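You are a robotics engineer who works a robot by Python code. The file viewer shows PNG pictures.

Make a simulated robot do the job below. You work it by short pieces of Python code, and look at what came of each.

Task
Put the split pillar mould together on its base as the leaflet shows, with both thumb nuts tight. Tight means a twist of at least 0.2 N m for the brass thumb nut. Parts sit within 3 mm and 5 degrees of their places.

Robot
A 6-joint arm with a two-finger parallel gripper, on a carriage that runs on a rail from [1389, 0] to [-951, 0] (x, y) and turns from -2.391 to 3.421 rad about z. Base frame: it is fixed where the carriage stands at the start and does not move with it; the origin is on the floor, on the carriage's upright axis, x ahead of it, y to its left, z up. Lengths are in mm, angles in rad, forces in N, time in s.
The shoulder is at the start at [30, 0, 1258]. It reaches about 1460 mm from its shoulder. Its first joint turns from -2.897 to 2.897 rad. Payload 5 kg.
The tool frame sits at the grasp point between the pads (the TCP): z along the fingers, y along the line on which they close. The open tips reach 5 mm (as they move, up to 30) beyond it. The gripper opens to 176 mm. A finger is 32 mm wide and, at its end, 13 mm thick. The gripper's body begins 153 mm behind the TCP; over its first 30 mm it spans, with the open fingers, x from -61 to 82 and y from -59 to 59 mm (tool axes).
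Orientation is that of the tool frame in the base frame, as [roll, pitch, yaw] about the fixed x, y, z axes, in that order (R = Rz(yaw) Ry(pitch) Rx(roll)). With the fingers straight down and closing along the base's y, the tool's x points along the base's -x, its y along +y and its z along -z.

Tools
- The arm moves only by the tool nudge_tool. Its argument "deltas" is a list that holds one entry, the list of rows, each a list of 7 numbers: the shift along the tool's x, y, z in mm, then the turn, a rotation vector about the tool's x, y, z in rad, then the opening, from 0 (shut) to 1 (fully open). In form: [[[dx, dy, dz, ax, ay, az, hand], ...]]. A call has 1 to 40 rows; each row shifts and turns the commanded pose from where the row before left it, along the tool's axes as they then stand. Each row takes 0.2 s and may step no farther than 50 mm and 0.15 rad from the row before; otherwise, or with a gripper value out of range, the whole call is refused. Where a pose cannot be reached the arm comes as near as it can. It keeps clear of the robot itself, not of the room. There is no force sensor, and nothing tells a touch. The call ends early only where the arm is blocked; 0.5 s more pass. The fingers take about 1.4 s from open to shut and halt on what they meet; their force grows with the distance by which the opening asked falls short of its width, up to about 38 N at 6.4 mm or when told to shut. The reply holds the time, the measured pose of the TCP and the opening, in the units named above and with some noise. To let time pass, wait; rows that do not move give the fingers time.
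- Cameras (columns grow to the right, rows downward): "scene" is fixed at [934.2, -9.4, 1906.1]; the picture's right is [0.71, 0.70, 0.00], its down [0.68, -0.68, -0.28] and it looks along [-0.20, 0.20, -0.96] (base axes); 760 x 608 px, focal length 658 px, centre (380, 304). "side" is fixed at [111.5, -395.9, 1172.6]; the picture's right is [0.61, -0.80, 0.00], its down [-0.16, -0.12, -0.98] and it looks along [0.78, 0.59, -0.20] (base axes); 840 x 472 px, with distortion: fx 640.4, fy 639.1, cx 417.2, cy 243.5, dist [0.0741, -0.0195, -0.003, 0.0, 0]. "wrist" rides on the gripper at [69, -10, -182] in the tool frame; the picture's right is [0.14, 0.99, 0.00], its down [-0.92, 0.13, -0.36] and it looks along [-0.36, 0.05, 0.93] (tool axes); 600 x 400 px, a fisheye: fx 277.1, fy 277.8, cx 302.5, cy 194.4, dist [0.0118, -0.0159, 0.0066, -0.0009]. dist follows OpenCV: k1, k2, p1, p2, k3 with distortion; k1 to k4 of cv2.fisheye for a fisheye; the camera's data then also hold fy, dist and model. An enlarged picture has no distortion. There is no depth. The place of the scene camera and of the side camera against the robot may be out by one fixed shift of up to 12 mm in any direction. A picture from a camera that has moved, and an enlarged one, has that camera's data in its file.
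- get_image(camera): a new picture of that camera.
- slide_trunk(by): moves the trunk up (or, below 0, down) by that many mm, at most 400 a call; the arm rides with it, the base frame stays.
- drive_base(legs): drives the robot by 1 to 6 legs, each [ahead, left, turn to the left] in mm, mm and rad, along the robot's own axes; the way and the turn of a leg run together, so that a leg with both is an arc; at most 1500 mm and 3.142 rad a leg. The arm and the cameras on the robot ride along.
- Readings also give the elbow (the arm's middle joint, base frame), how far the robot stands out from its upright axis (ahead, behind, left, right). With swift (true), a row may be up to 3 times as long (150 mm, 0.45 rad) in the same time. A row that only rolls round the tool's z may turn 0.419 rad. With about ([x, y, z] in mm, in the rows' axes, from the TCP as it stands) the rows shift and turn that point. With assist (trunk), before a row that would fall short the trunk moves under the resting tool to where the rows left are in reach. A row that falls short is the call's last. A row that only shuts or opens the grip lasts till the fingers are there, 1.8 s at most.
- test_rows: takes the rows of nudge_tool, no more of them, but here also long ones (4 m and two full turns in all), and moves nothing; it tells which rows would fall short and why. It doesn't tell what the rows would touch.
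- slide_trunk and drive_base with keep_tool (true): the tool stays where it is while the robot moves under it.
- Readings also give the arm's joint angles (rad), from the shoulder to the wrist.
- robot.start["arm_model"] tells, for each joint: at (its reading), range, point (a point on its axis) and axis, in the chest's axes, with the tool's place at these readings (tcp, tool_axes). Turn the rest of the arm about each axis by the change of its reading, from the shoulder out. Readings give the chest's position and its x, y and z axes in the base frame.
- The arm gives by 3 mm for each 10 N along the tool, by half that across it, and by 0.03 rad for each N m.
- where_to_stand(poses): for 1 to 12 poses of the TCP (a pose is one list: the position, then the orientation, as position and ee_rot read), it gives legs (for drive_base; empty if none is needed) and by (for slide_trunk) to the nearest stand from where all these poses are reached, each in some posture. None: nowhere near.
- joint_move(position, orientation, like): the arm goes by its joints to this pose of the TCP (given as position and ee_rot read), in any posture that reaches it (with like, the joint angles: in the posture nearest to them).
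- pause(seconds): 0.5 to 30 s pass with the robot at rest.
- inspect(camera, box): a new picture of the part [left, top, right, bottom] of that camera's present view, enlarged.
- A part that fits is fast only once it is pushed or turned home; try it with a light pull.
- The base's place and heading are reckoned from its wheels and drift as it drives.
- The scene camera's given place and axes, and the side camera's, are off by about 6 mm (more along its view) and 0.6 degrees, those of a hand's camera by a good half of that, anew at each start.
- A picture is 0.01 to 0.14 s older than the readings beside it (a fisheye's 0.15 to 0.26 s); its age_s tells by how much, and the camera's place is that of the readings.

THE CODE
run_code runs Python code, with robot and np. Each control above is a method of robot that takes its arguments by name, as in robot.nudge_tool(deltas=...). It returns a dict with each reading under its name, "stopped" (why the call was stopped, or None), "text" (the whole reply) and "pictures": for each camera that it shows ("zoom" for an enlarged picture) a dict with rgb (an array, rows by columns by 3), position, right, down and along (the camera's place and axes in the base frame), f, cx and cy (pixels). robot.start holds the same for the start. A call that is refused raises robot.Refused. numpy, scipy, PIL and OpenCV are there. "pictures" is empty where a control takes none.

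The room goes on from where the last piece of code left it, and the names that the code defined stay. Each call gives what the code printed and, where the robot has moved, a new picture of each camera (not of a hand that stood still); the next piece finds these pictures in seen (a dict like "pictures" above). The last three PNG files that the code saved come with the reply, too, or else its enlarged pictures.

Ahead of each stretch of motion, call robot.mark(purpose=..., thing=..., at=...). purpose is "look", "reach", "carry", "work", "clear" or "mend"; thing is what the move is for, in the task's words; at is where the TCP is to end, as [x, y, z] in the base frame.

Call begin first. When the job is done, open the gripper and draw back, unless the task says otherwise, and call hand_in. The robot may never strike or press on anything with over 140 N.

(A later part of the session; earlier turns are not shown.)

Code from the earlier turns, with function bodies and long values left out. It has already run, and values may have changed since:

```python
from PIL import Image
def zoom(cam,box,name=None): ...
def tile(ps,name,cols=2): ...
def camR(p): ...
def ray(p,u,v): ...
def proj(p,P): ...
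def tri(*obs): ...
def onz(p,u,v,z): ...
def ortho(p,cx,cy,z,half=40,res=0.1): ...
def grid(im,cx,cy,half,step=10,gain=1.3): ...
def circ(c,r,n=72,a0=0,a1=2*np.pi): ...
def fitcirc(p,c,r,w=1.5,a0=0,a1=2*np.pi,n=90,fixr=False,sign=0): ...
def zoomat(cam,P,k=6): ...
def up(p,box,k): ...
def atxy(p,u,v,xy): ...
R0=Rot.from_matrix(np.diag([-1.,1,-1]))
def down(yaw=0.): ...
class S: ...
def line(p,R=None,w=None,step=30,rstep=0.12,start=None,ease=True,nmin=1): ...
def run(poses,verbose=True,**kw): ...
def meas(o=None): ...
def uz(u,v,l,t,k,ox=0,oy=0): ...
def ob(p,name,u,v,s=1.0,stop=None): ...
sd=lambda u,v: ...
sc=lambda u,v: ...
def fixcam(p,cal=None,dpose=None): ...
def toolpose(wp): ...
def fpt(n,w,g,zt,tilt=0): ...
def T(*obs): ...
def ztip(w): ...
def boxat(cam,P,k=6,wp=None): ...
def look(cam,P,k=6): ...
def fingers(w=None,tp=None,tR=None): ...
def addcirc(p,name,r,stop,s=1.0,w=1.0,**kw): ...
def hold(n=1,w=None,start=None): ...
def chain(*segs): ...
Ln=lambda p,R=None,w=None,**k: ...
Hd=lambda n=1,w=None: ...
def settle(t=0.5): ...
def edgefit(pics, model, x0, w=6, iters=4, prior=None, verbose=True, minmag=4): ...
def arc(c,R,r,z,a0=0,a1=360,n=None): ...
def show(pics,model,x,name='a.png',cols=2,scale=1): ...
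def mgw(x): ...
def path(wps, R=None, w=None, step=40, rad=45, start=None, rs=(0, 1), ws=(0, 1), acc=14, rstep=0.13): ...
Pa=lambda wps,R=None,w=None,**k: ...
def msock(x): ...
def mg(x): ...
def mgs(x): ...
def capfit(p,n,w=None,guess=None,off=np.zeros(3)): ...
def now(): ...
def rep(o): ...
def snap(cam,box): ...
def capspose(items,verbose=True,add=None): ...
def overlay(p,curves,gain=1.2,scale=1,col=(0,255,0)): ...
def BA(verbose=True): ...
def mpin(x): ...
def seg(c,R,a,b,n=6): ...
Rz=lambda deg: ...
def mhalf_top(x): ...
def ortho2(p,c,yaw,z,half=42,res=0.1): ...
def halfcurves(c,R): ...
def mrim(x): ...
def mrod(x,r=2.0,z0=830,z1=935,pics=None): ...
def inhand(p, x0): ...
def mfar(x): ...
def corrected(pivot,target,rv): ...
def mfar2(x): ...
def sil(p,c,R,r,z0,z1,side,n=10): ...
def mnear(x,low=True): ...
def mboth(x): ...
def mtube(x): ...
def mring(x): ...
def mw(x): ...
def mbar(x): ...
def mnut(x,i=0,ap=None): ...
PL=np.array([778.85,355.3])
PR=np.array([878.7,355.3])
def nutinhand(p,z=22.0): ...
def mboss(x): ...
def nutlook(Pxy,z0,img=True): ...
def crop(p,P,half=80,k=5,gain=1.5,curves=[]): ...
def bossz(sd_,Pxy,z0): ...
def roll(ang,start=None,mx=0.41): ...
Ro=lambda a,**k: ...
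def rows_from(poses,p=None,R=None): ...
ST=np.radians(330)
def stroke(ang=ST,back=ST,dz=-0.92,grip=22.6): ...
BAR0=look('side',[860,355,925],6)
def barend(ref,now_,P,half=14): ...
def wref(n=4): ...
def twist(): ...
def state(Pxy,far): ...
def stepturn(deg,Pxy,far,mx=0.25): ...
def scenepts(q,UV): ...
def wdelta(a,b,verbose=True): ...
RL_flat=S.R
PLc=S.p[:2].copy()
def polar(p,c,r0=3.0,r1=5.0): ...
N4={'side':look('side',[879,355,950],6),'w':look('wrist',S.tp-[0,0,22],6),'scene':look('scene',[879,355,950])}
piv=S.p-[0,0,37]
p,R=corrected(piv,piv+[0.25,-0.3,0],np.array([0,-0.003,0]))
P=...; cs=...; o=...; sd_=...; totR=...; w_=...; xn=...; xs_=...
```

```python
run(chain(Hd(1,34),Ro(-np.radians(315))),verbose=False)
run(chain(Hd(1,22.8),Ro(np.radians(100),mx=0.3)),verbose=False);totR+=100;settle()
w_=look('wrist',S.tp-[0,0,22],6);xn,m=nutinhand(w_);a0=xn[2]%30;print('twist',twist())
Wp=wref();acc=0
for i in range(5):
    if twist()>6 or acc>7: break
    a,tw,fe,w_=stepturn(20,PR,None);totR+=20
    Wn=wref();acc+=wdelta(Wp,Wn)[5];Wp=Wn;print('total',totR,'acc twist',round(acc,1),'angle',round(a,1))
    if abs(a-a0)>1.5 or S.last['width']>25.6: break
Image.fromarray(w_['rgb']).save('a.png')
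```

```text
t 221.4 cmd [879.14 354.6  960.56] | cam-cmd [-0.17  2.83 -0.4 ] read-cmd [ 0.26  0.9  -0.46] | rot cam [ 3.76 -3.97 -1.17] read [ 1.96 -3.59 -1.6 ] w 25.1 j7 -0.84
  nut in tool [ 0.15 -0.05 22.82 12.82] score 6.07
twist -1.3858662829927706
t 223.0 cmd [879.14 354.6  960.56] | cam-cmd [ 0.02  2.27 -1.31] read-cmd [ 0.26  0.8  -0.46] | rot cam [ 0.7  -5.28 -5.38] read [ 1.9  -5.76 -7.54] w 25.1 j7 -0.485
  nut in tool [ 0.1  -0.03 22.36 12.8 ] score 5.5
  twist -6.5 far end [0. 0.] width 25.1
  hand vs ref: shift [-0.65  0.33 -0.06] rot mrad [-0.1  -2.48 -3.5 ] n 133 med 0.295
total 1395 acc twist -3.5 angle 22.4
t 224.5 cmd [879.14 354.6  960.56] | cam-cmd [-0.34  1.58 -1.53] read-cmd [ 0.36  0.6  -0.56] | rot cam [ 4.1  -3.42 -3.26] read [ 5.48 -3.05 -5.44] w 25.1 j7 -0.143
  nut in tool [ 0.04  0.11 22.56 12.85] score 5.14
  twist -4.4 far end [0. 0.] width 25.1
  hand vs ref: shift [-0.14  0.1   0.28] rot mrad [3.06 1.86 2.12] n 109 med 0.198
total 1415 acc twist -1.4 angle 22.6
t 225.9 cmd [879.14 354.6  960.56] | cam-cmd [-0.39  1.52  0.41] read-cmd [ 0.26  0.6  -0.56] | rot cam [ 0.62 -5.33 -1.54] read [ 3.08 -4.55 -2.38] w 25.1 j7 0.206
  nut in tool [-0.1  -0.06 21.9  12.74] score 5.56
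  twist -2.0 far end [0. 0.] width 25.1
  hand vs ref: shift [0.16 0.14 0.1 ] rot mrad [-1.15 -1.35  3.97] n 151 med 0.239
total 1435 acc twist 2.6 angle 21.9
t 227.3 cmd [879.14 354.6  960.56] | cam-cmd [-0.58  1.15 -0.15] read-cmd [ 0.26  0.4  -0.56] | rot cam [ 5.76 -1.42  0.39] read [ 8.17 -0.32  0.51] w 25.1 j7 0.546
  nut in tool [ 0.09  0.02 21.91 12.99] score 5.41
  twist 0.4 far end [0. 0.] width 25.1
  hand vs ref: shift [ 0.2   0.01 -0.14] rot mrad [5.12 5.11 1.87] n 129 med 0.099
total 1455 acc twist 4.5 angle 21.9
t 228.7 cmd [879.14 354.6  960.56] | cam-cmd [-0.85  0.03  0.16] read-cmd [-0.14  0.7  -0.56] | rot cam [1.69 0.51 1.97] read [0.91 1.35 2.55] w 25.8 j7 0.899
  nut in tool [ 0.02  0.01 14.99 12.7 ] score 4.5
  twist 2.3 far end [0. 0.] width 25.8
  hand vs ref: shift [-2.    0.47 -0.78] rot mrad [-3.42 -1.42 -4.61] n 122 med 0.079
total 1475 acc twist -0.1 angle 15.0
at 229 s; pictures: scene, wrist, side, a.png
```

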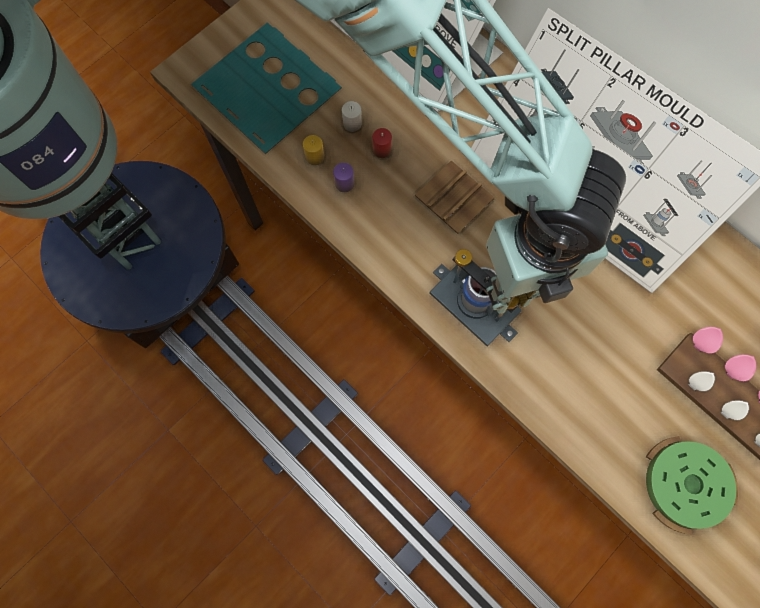

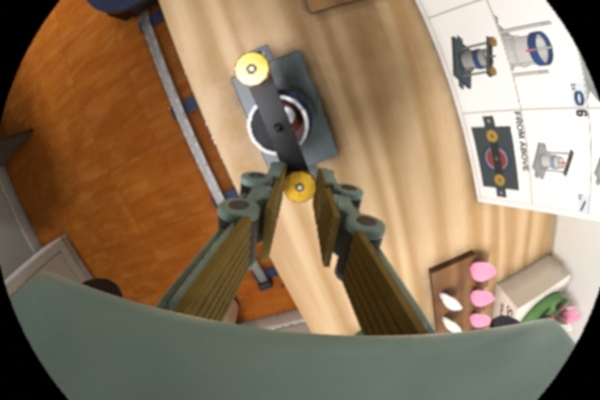

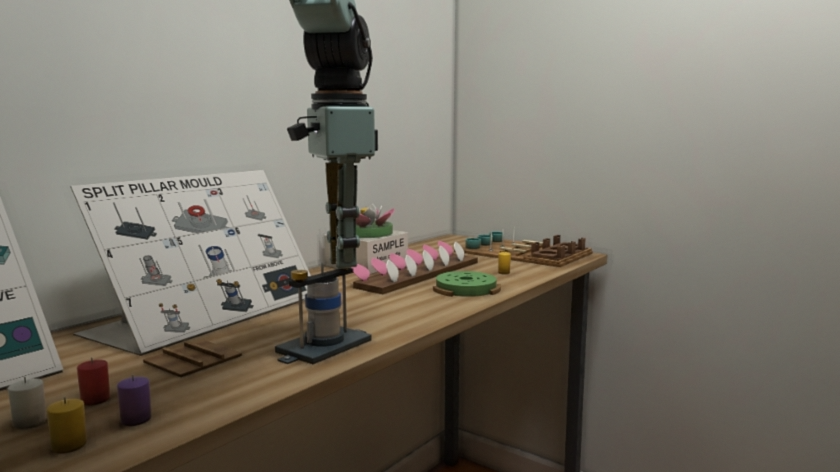

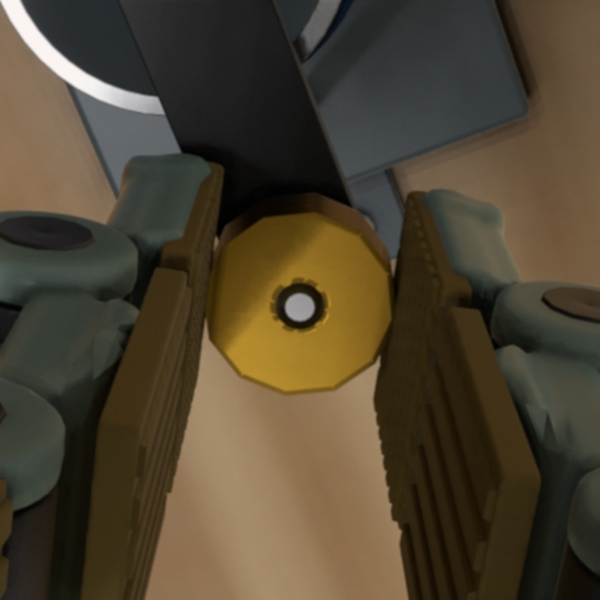

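```python
Wa=wref()
o=run(chain(Hd(1,19.8),Hd(1)),verbose=False);settle()
Wb=wref();wdelta(Wa,Wb)
w_=look('wrist',S.tp-[0,0,22],6);xn,m=nutinhand(w_)
sd_=look('side',[860,355,925],6);print('bar far end vs level',barend(BAR0,sd_,[893,346,919]))
Image.fromarray(sd_['rgb']).save('a.png')
```

```text
t 229.9 cmd [879.14 354.6  960.56] | cam-cmd [-0.55  1.66 -1.17] read-cmd [-0.04  0.7  -0.56] | rot cam [1.8  4.05 3.65] read [1.87 3.11 4.55] w 25.8 j7 0.894
  hand vs ref: shift [ 0.12 -0.   -0.04] rot mrad [1.69 1.98 2.05] n 150 med 0.034
  nut in tool [ 0.05  0.02 15.03 12.71] score 4.5
bar far end vs level [0.12 0.17]
at 230 s; pictures: scene, wrist, side, a.png
```

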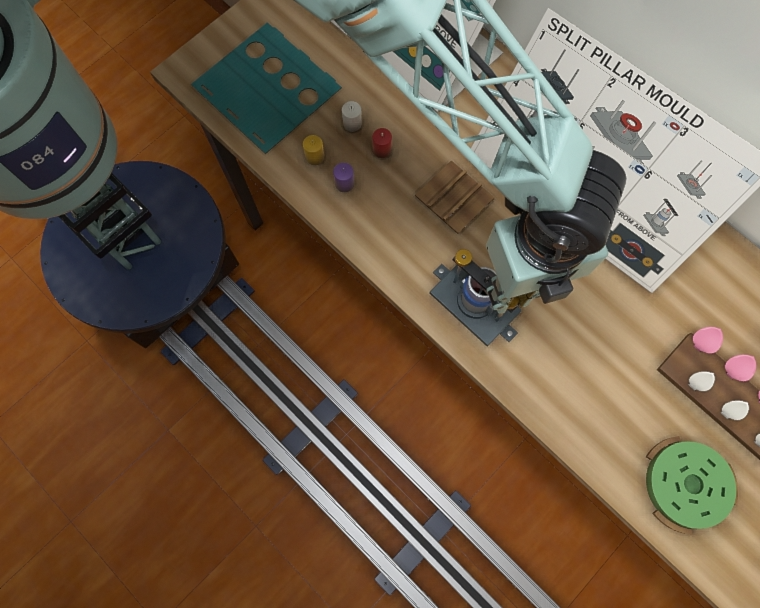

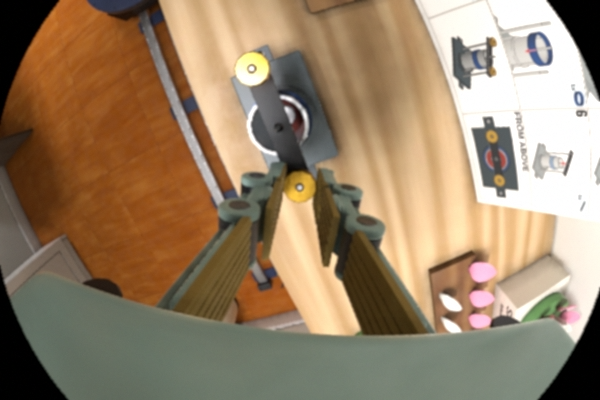

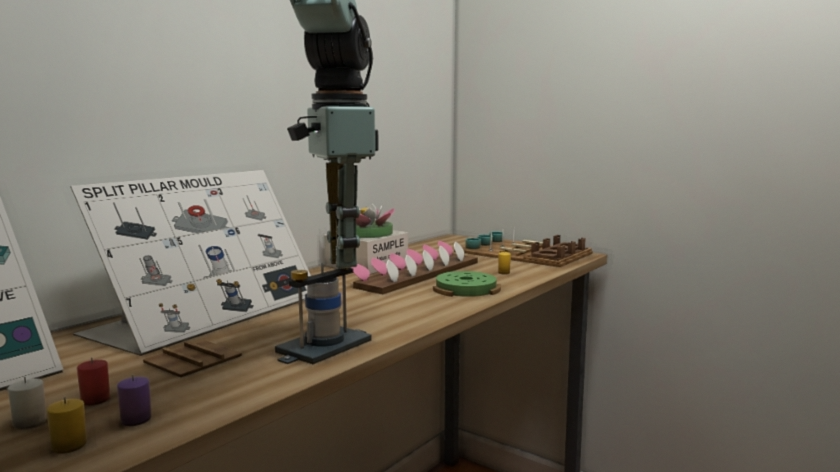

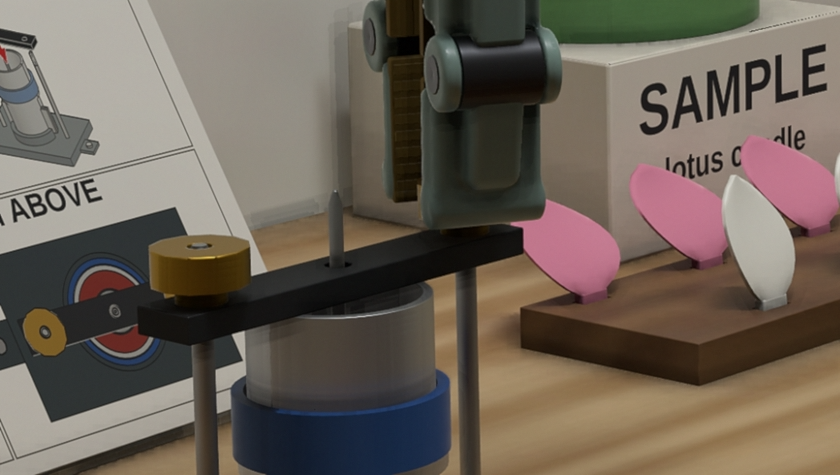

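```python
a,tw,fe,w_=stepturn(8,PR,None,mx=0.15);totR+=8
Wa=wref();wdelta(Wb,Wa)
```

```text
t 231.0 cmd [879.14 354.6  960.56] | cam-cmd [-0.66  1.63 -0.83] read-cmd [ 0.06  0.7  -0.56] | rot cam [3.78 5.33 4.21] read [3.07 4.45 5.18] w 25.8 j7 1.03
  nut in tool [ 0.07  0.01 15.8  12.72] score 5.16
  twist 4.7 far end [0. 0.] width 25.8
  hand vs ref: shift [-0.18  0.19 -0.14] rot mrad [1.   0.32 1.64] n 124 med 0.059
at 231 s; pictures: scene, wrist, side, 547_zoom.png
```

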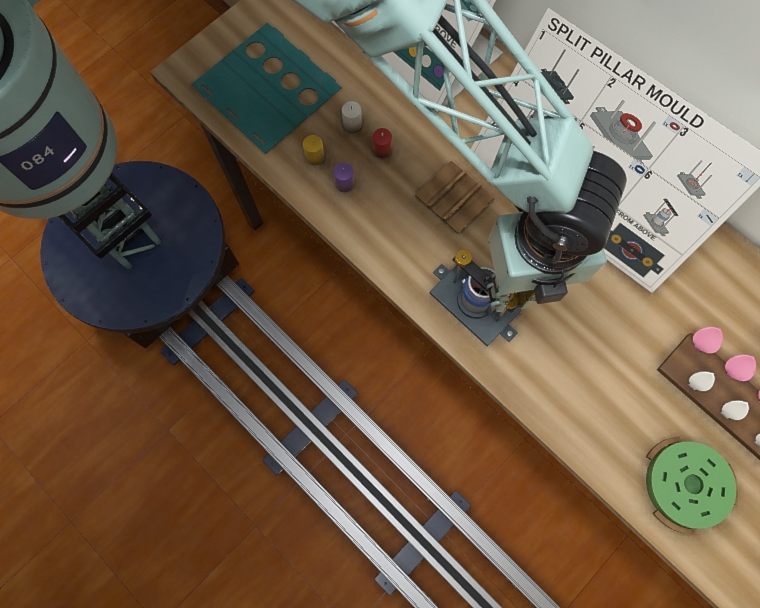

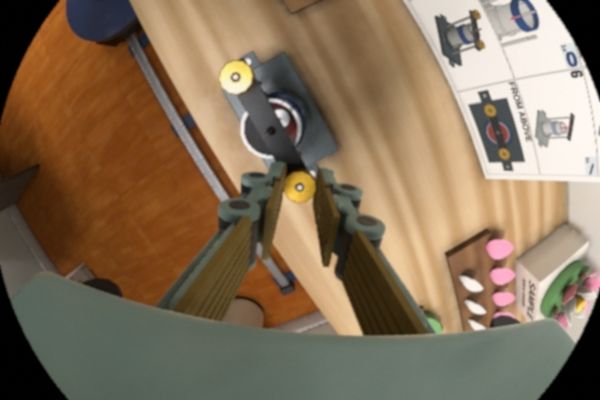

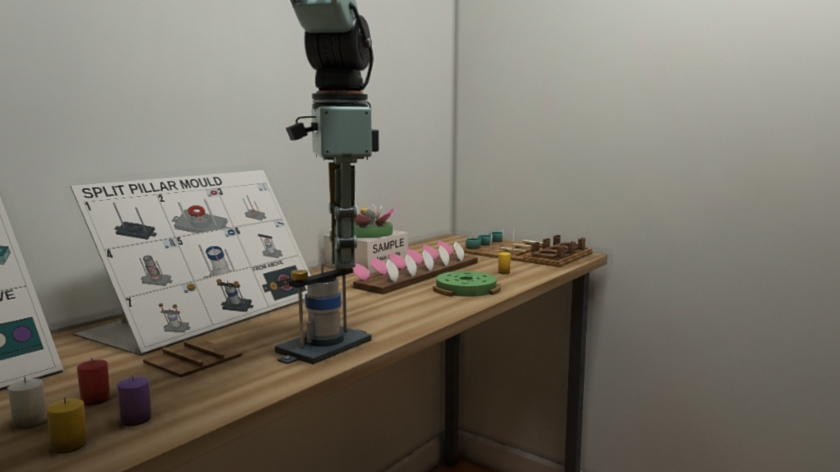

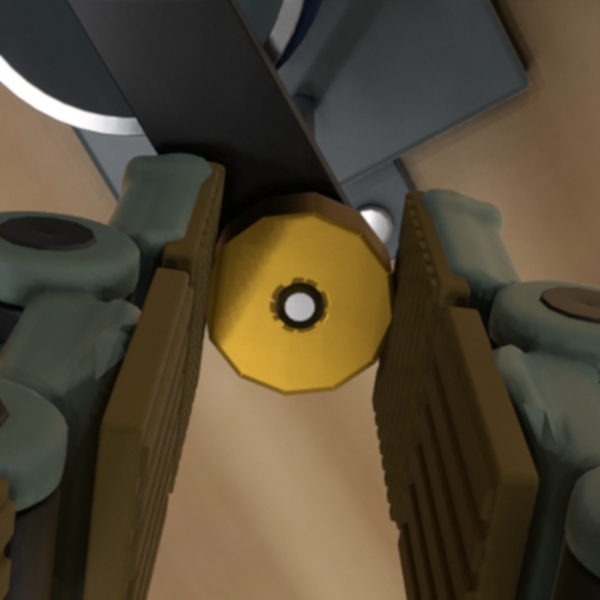

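```python
Wb=Wa
a,tw,fe,w_=stepturn(20,PR,None,mx=0.15);totR+=20
Wa=wref();wdelta(Wb,Wa);print(totR)
```

```text
t 232.9 cmd [879.14 354.6  960.56] | cam-cmd [ 0.69  0.52 -0.47] read-cmd [1.16 0.   0.14] | rot cam [-3.41  0.6   5.83] read [-3.39  2.69  5.24] w 26.3 j7 1.389
  nut in tool [ 0.48 -0.02  3.34 12.64] score 7.04
  twist 5.5 far end [0. 0.] width 26.3
  hand vs ref: shift [ 0.12 -0.17 -0.27] rot mrad [-10.04  -5.1   -1.9 ] n 117 med 0.139
1503
at 233 s; pictures: scene, wrist, side, 556_zoom.png
```

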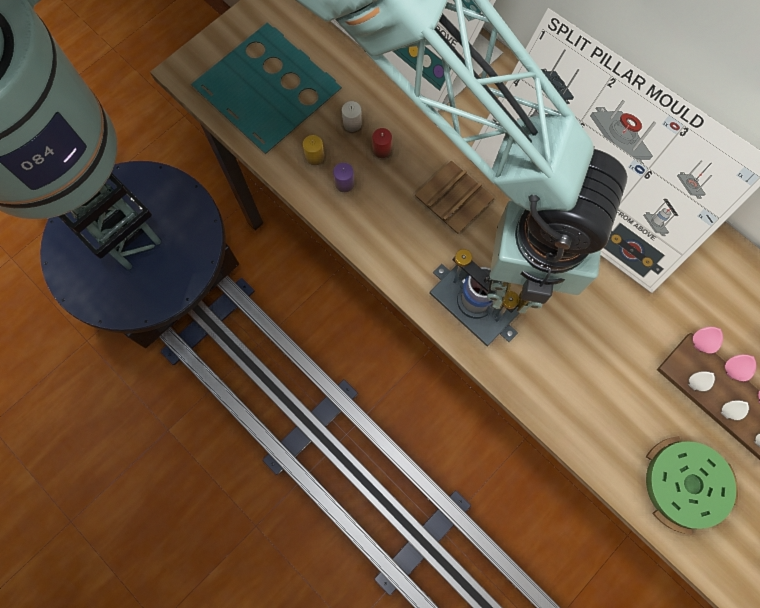

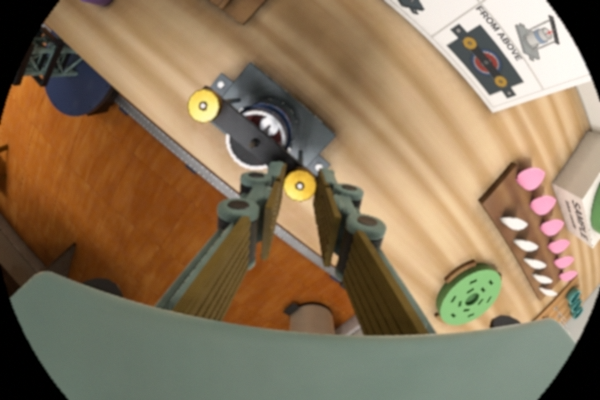

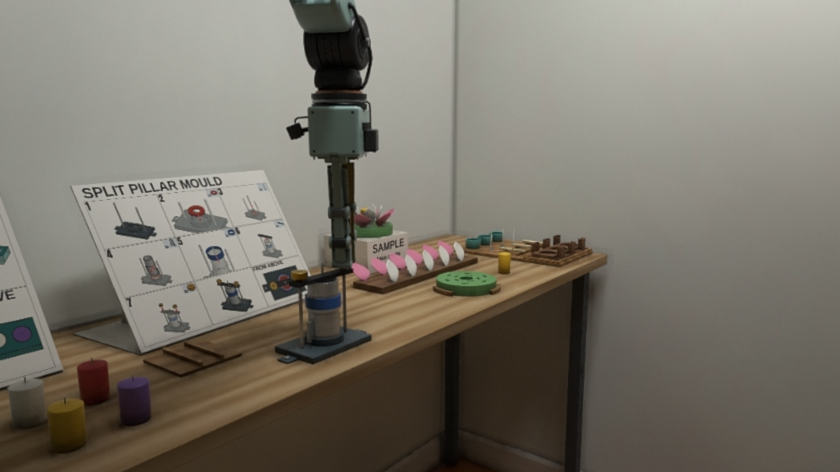

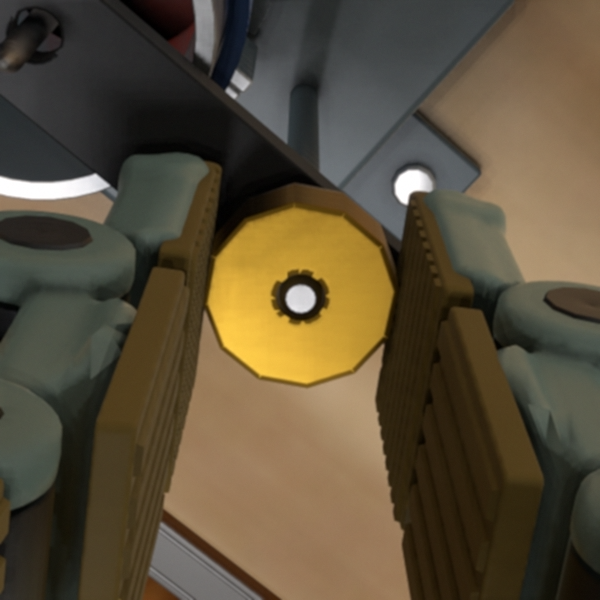

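```python
o=run(hold(1,34),verbose=False);settle()
Wb=wref();d=wdelta(Wb,Wa);print('static torque ~',d[5]/30,'N m')
w_=look('wrist',S.tp-[0,0,22],6);xn,m=nutinhand(w_)
print('yaw',np.degrees((S.R*R0.inv()).as_rotvec()[2]))
sd_=look('side',[860,355,925],6);print('bar far end vs level',barend(BAR0,sd_,[893,346,919]))
tile([sd_,w_],'a.png')
```

```text
t 234.7 cmd [879.14 354.6  960.56] | cam-cmd [ 0.92 -0.12 -0.89] read-cmd [-0.24  0.    1.04] | rot cam [ 1.31 -4.24 -2.81] read [ 1.91 -3.62 -1.75] w 34.1 j7 1.393
  hand vs ref: shift [ 0.07 -0.17 -0.73] rot mrad [-5.48  6.3   8.94] n 141 med 0.061
static torque ~ 0.2981196300483319 N m
  nut in tool [ 0.65 -0.2   2.84 12.6 ] score 6.78
yaw -56.999955788121284
bar far end vs level [0.08 0.13]
at 235 s; pictures: scene, wrist, side, a.png
```

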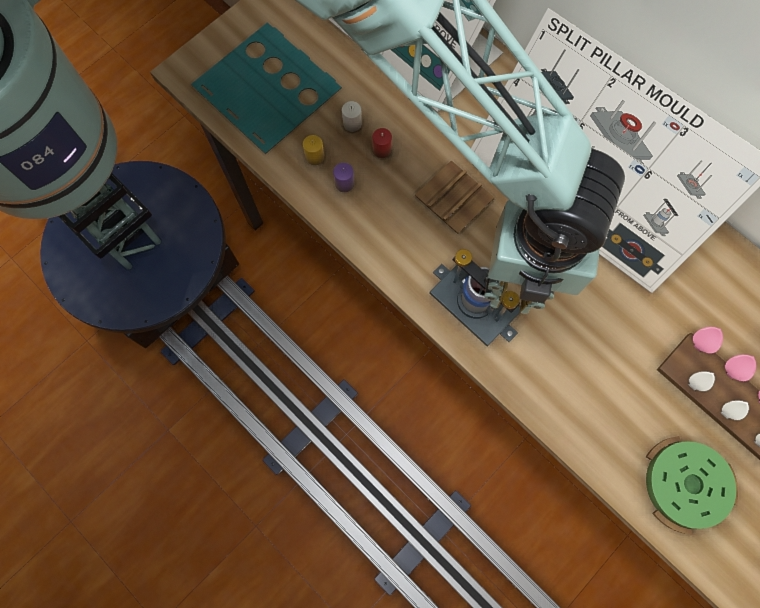

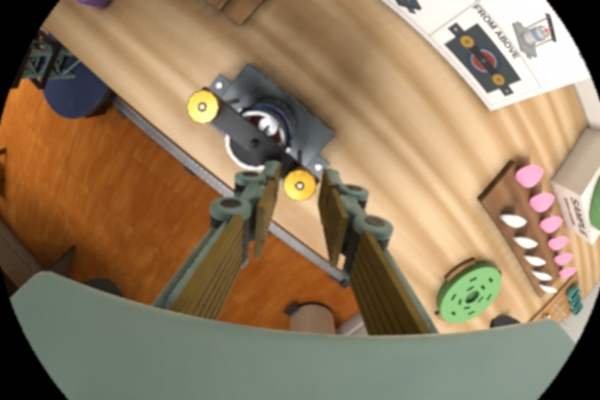

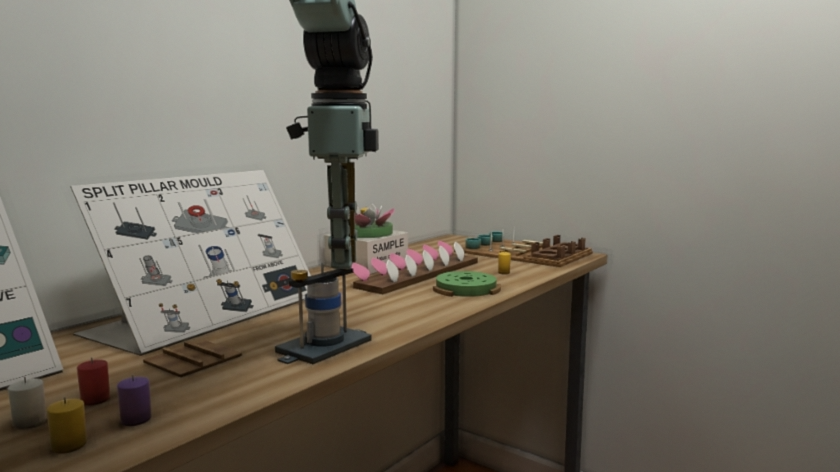

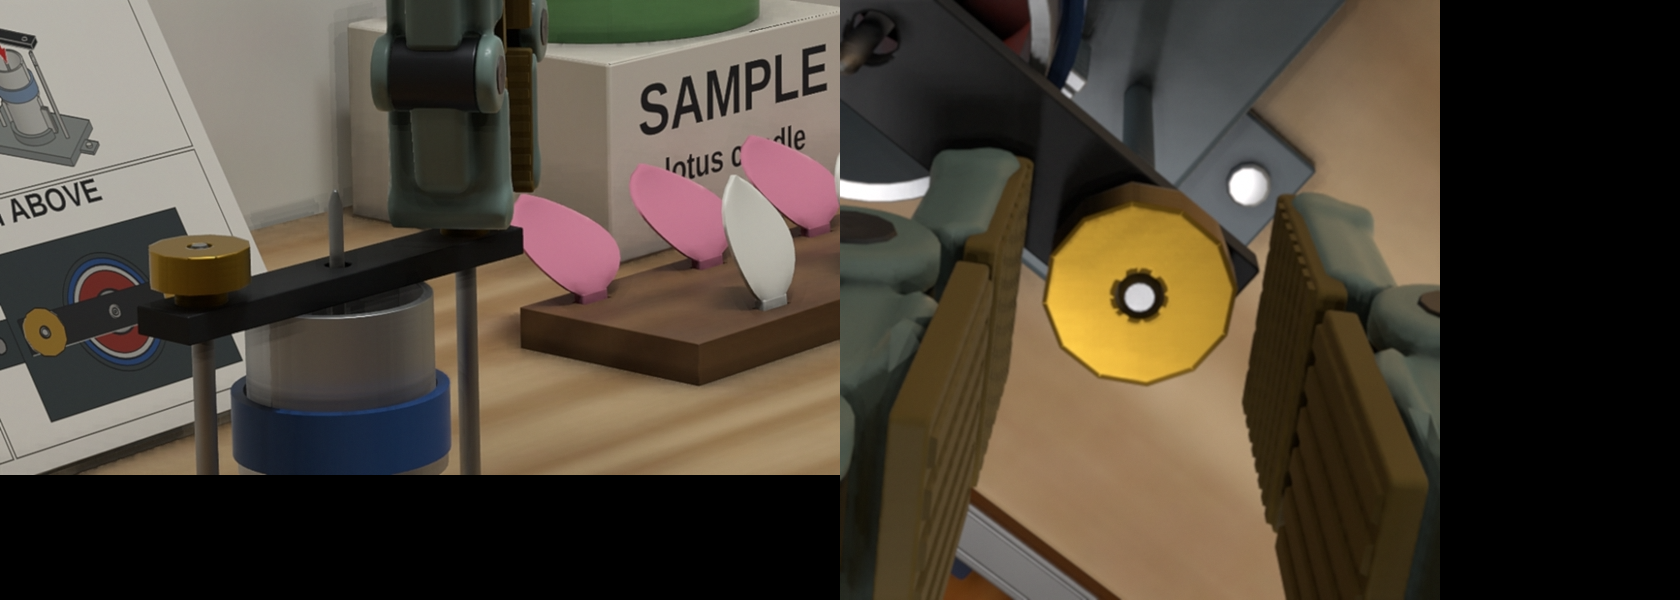

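```python
run(chain(Ro(-np.radians(19.4))),verbose=False)
run(chain(Hd(1,19.0)),verbose=False)
a,tw,fe,w_=stepturn(22,PR,None,mx=0.12)
Wa=wref();print('in-hand angle',a)
```

```text
t 238.2 cmd [879.14 354.6  960.56] | cam-cmd [ 0.93 -0.33  1.32] read-cmd [-0.54  0.2   1.04] | rot cam [ 0.76 -1.97  3.91] read [ 3.7  -1.31  4.63] w 26.4 j7 1.429
  nut in tool [ 0.24 -0.07 10.07 12.62] score 7.21
  twist 4.3 far end [0. 0.] width 26.4
in-hand angle 10.073678880244335
at 238 s; pictures: scene, wrist, side, 577_zoom.png
```

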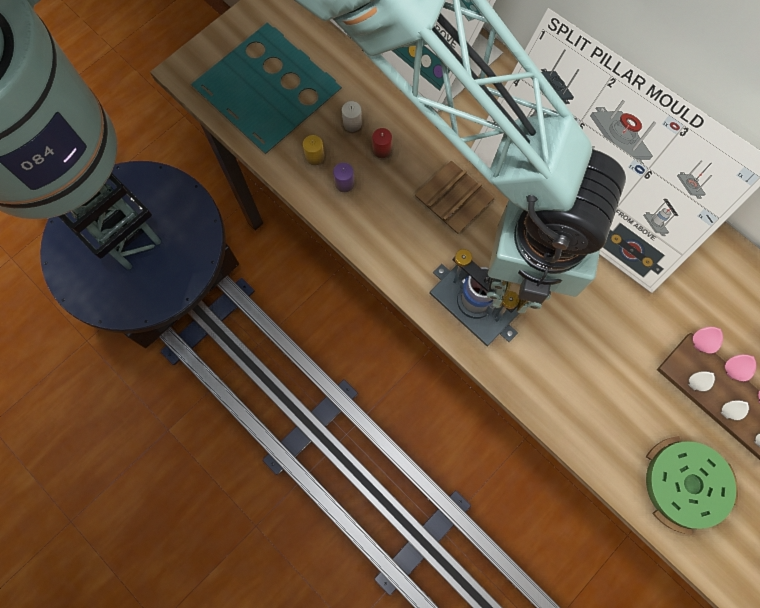

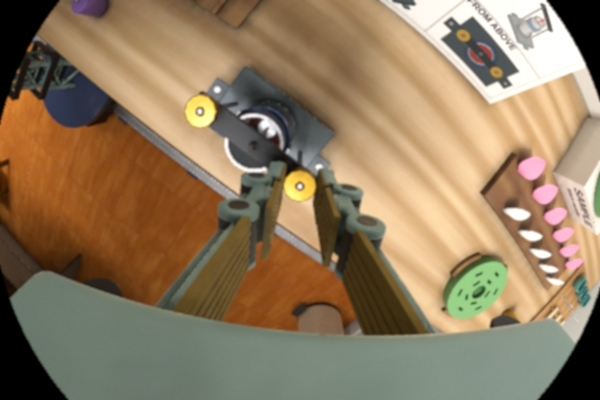

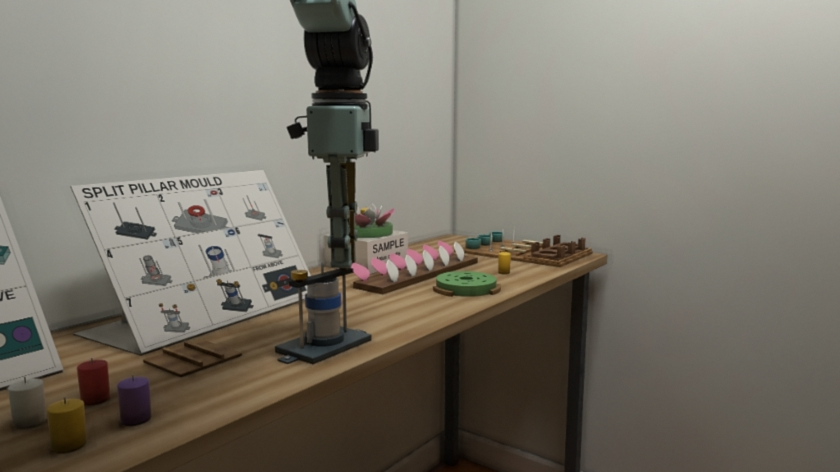

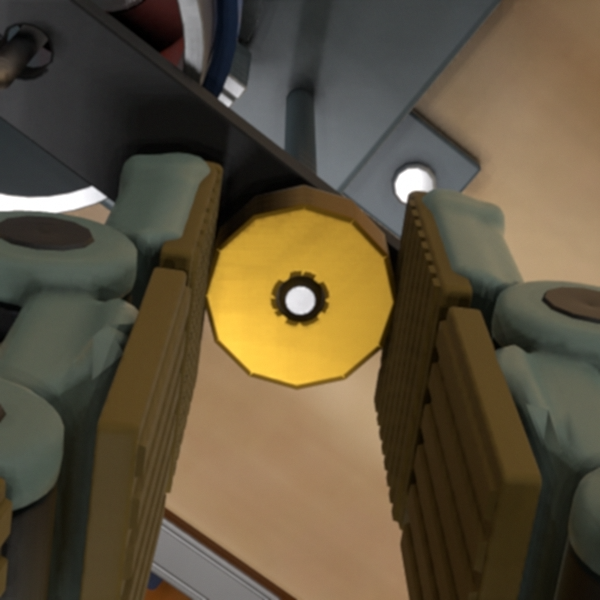

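```python
robot.mark(purpose='clear',thing='brass thumb nut',at=[879,355,995])
o=run(hold(1,37),verbose=False);settle()
Wb=wref();d=wdelta(Wb,Wa);print('static torque right ~',d[5]/30,'N m')
robot.mark(purpose='reach',thing='brass thumb nut',at=[779,355.2,960])
o=run(path([[879,354.7,998],[PLc[0],PLc[1],998],[PLc[0],PLc[1],960.0]],R=RL_flat,rs=(0.15,0.85),rad=25,acc=9,rstep=0.148),verbose=False);settle()
sd_,w_,P=nutlook(PL,935);xn,m=nutinhand(w_)
tile([sd_,w_],'a.png')
```

```text
t 239.4 cmd [879.14 354.6  960.56] | cam-cmd [ 0.94 -0.22  1.32] read-cmd [-0.54  0.2   1.04] | rot cam [ 0.86 -2.07  3.84] read [ 4.2  -2.17  4.63] w 36.3 j7 1.429
  hand vs ref: shift [-0.01  0.05 -0.03] rot mrad [-0.57 -0.13  0.42] n 143 med 0.039
static torque right ~ 0.013874715203562807 N m
t 243.3 cmd [779.2  354.85 960.  ] | cam-cmd [-1.06 -0.56  0.02] read-cmd [-0.2  -1.35  0.1 ] | rot cam [ 2.28 -4.98 -0.94] read [ 1.55 -3.65 -1.67] w 36.3 j7 0.75
  caps pos [778.86 354.53 960.22] -cmd [-0.34 -0.32  0.22] dw 0.18 res [ 0.08 -0.44 -0.07  0.48]
  nut in tool [-0.1   0.56 22.34 12.72] score 4.26
at 243 s; pictures: scene, wrist, side, a.png
```

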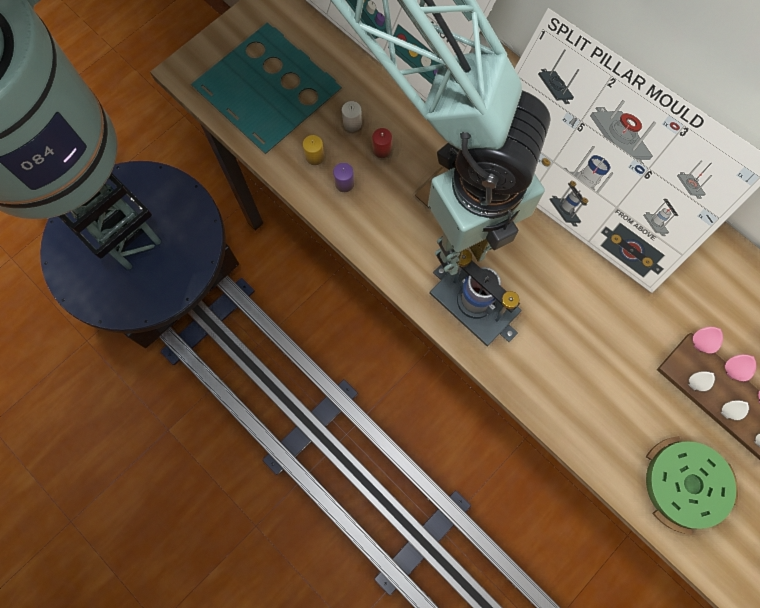

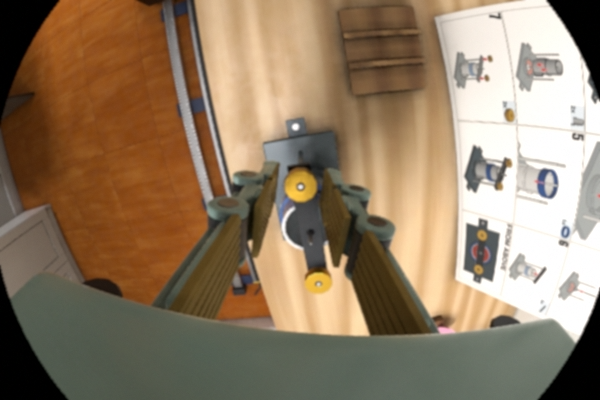

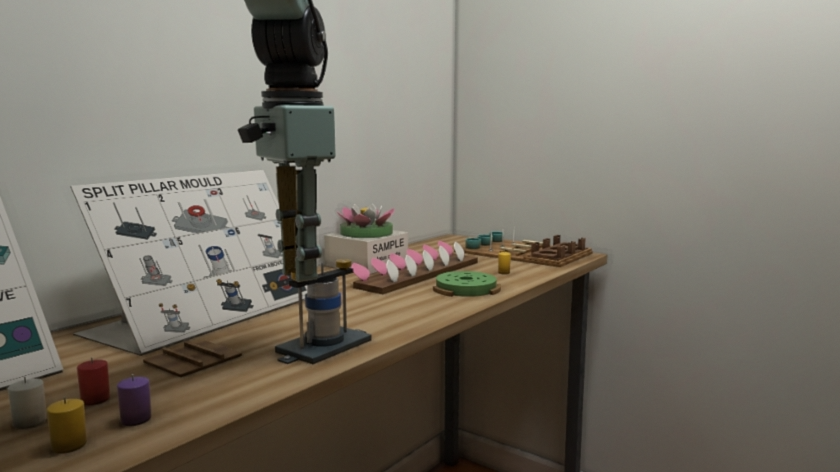

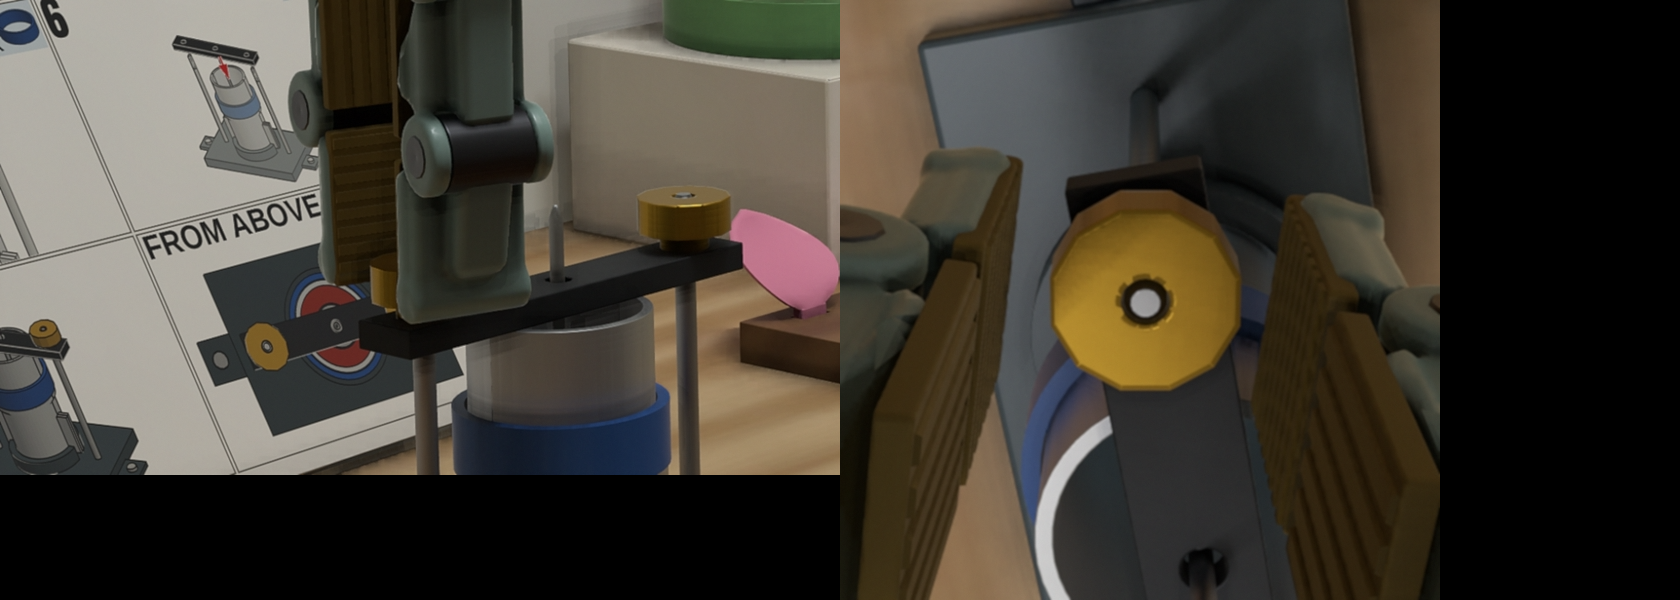

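```python
robot.mark(purpose='work',thing='brass thumb nut',at=[779,355.2,960])
p=S.p+S.R.apply([0,0.5,0])
print(p)
o=run([(p,S.R,19.0/176)]+[(p,S.R,19.0/176)],verbose=True)
a,tw,fe,w_=stepturn(50,PL,None,mx=0.2)
print(a,tw,S.last['width'])
from PIL import Image
Image.fromarray(w_['rgb']).save('a.png')
```

```text
[779.35 355.33 960.  ]
t 244.3 cmd [779.35 355.33 960.  ] | cam-cmd [ 0.69 -0.57 -0.23] read-cmd [ 0.35 -0.93  0.  ] | rot cam [ 2.31 -2.79 -1.47] read [ 2.16 -1.74 -1.67] w 24.7 j7 0.75
t 246.4 cmd [779.35 355.33 960.  ] | cam-cmd [-0.61  0.47 -0.47] read-cmd [-0.15 -0.83 -0.1 ] | rot cam [ 3.37 -0.98  7.75] read [ 2.46 -0.71  6.99] w 26.0 j7 1.611
  nut in tool [ 0.11 -0.07 16.71 12.34] score 8.76
  twist 7.4 far end [0. 0.] width 26.0
16.709676072810428 7.371645738125362 26.0
at 246 s; pictures: scene, wrist, side, a.png
```

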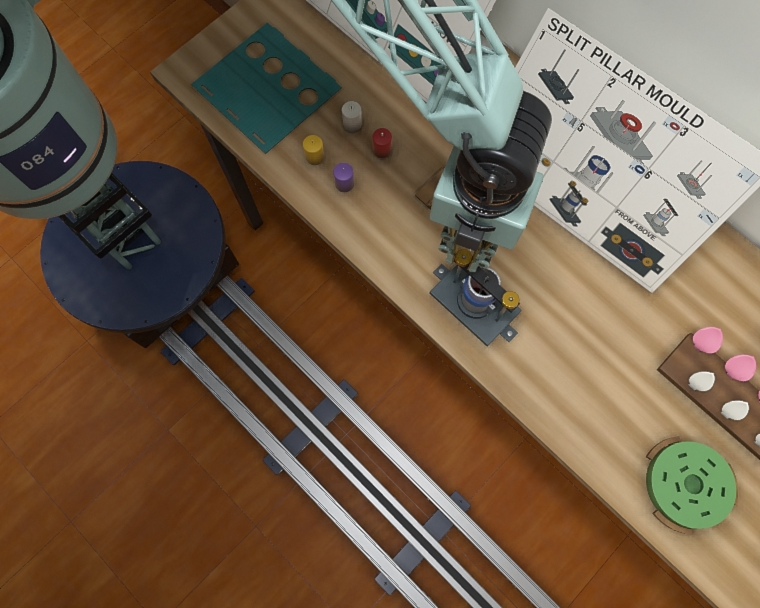

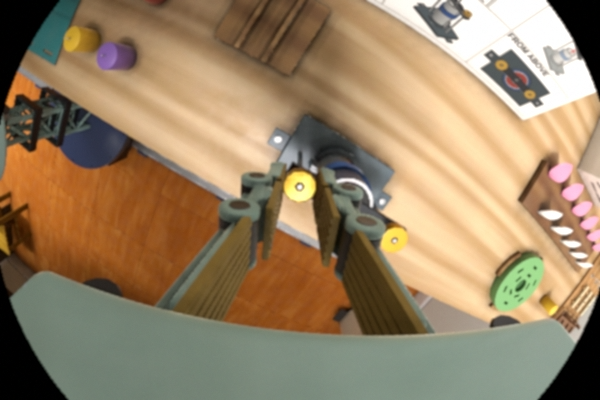

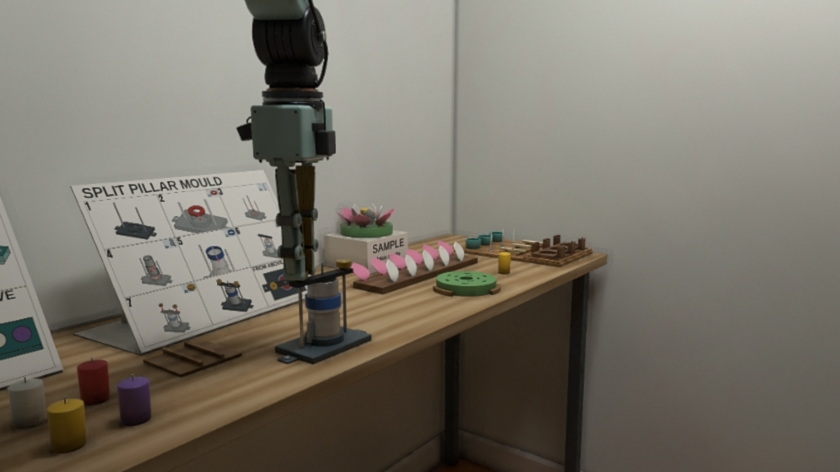

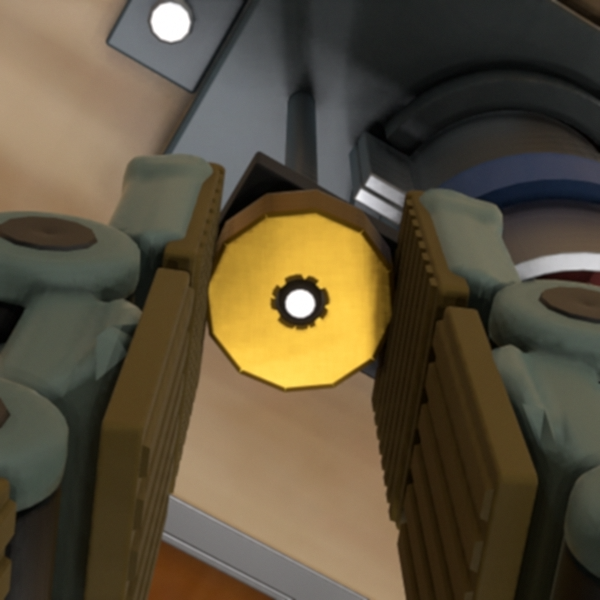

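```python
W1=wref()
a,tw,fe,w2_=stepturn(12,PL,None,mx=0.12)
print(a,tw,S.last['width'])
Image.fromarray(w2_['rgb']).save('a.png')
```

```text
t 247.9 cmd [779.35 355.33 960.  ] | cam-cmd [ 0.37 -0.83  0.51] read-cmd [-0.15 -0.93 -0.2 ] | rot cam [ 2.92 -0.12  6.02] read [4.01 0.33 5.43] w 26.8 j7 1.826
  nut in tool [ 0.22 -0.04  5.09 12.35] score 8.0
  twist 5.7 far end [0. 0.] width 26.8
5.087680375986927 5.729109107652666 26.8
at 248 s; pictures: scene, wrist, side, a.png
```

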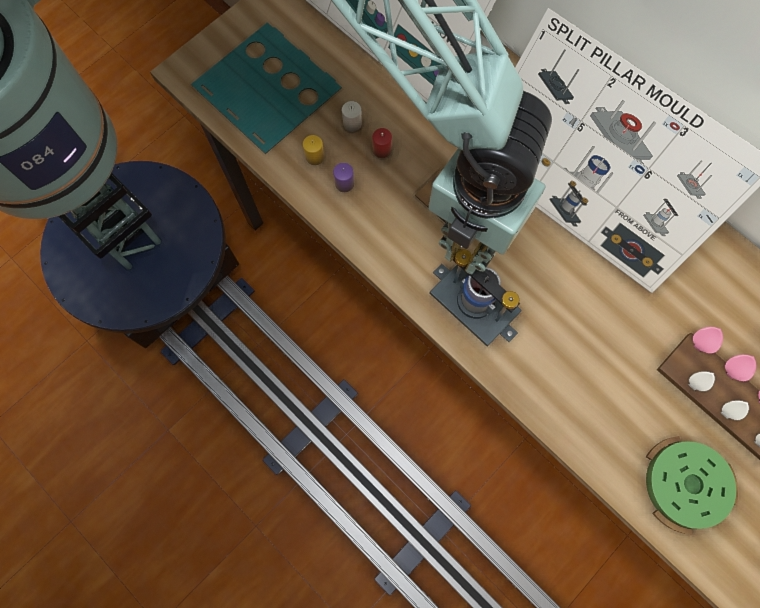

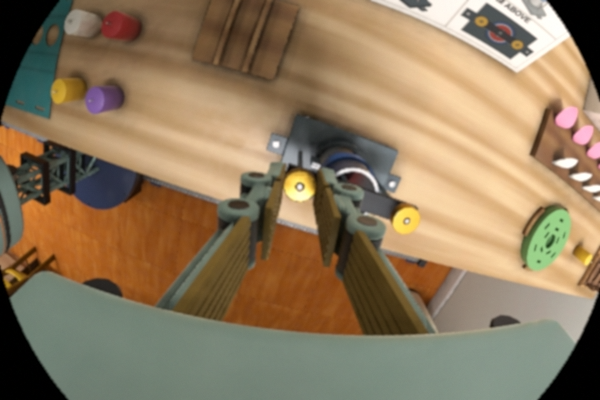

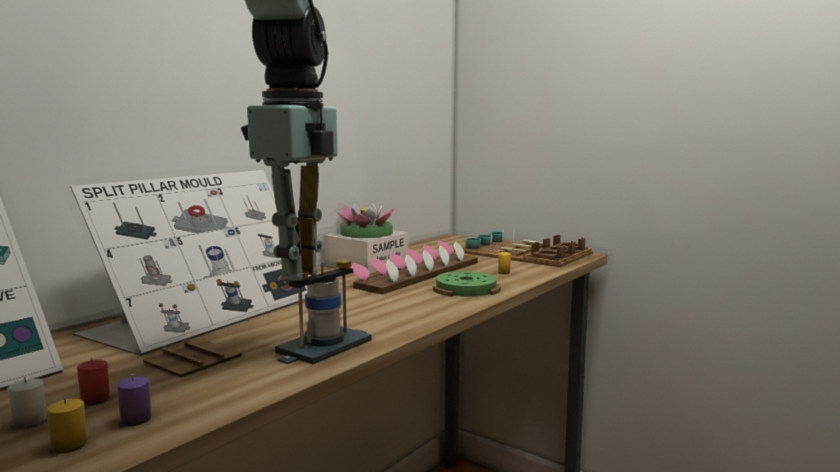

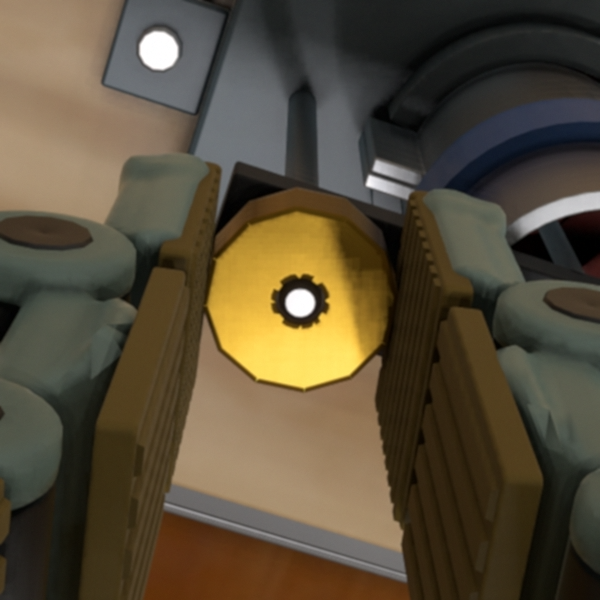

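```python
Wa=wref()
run(hold(1,33),verbose=False);settle()
Wb=wref()
d=wdelta(Wb,Wa);print('torque',d[5]/30,'twist now',twist())
w3=look('wrist',S.tp-[0,0,22],6);xn,m=nutinhand(w3)
Image.fromarray(w3['rgb']).save('a.png')
```

```text
t 249.0 cmd [779.35 355.33 960.  ] | cam-cmd [-0.52  0.45  0.18] read-cmd [-0.15 -0.93 -0.2 ] | rot cam [ 3.18  0.29 -1.78] read [ 2.07 -0.23 -3.57] w 32.9 j7 1.831
  hand vs ref: shift [-0.02  0.01  0.09] rot mrad [0.06 0.5  6.76] n 145 med 0.079
torque 0.22530635372590893 twist now -2.670690781439303
  nut in tool [ 0.22 -0.09  4.59 12.35] score 8.69
at 249 s; pictures: scene, wrist, side, a.png
```

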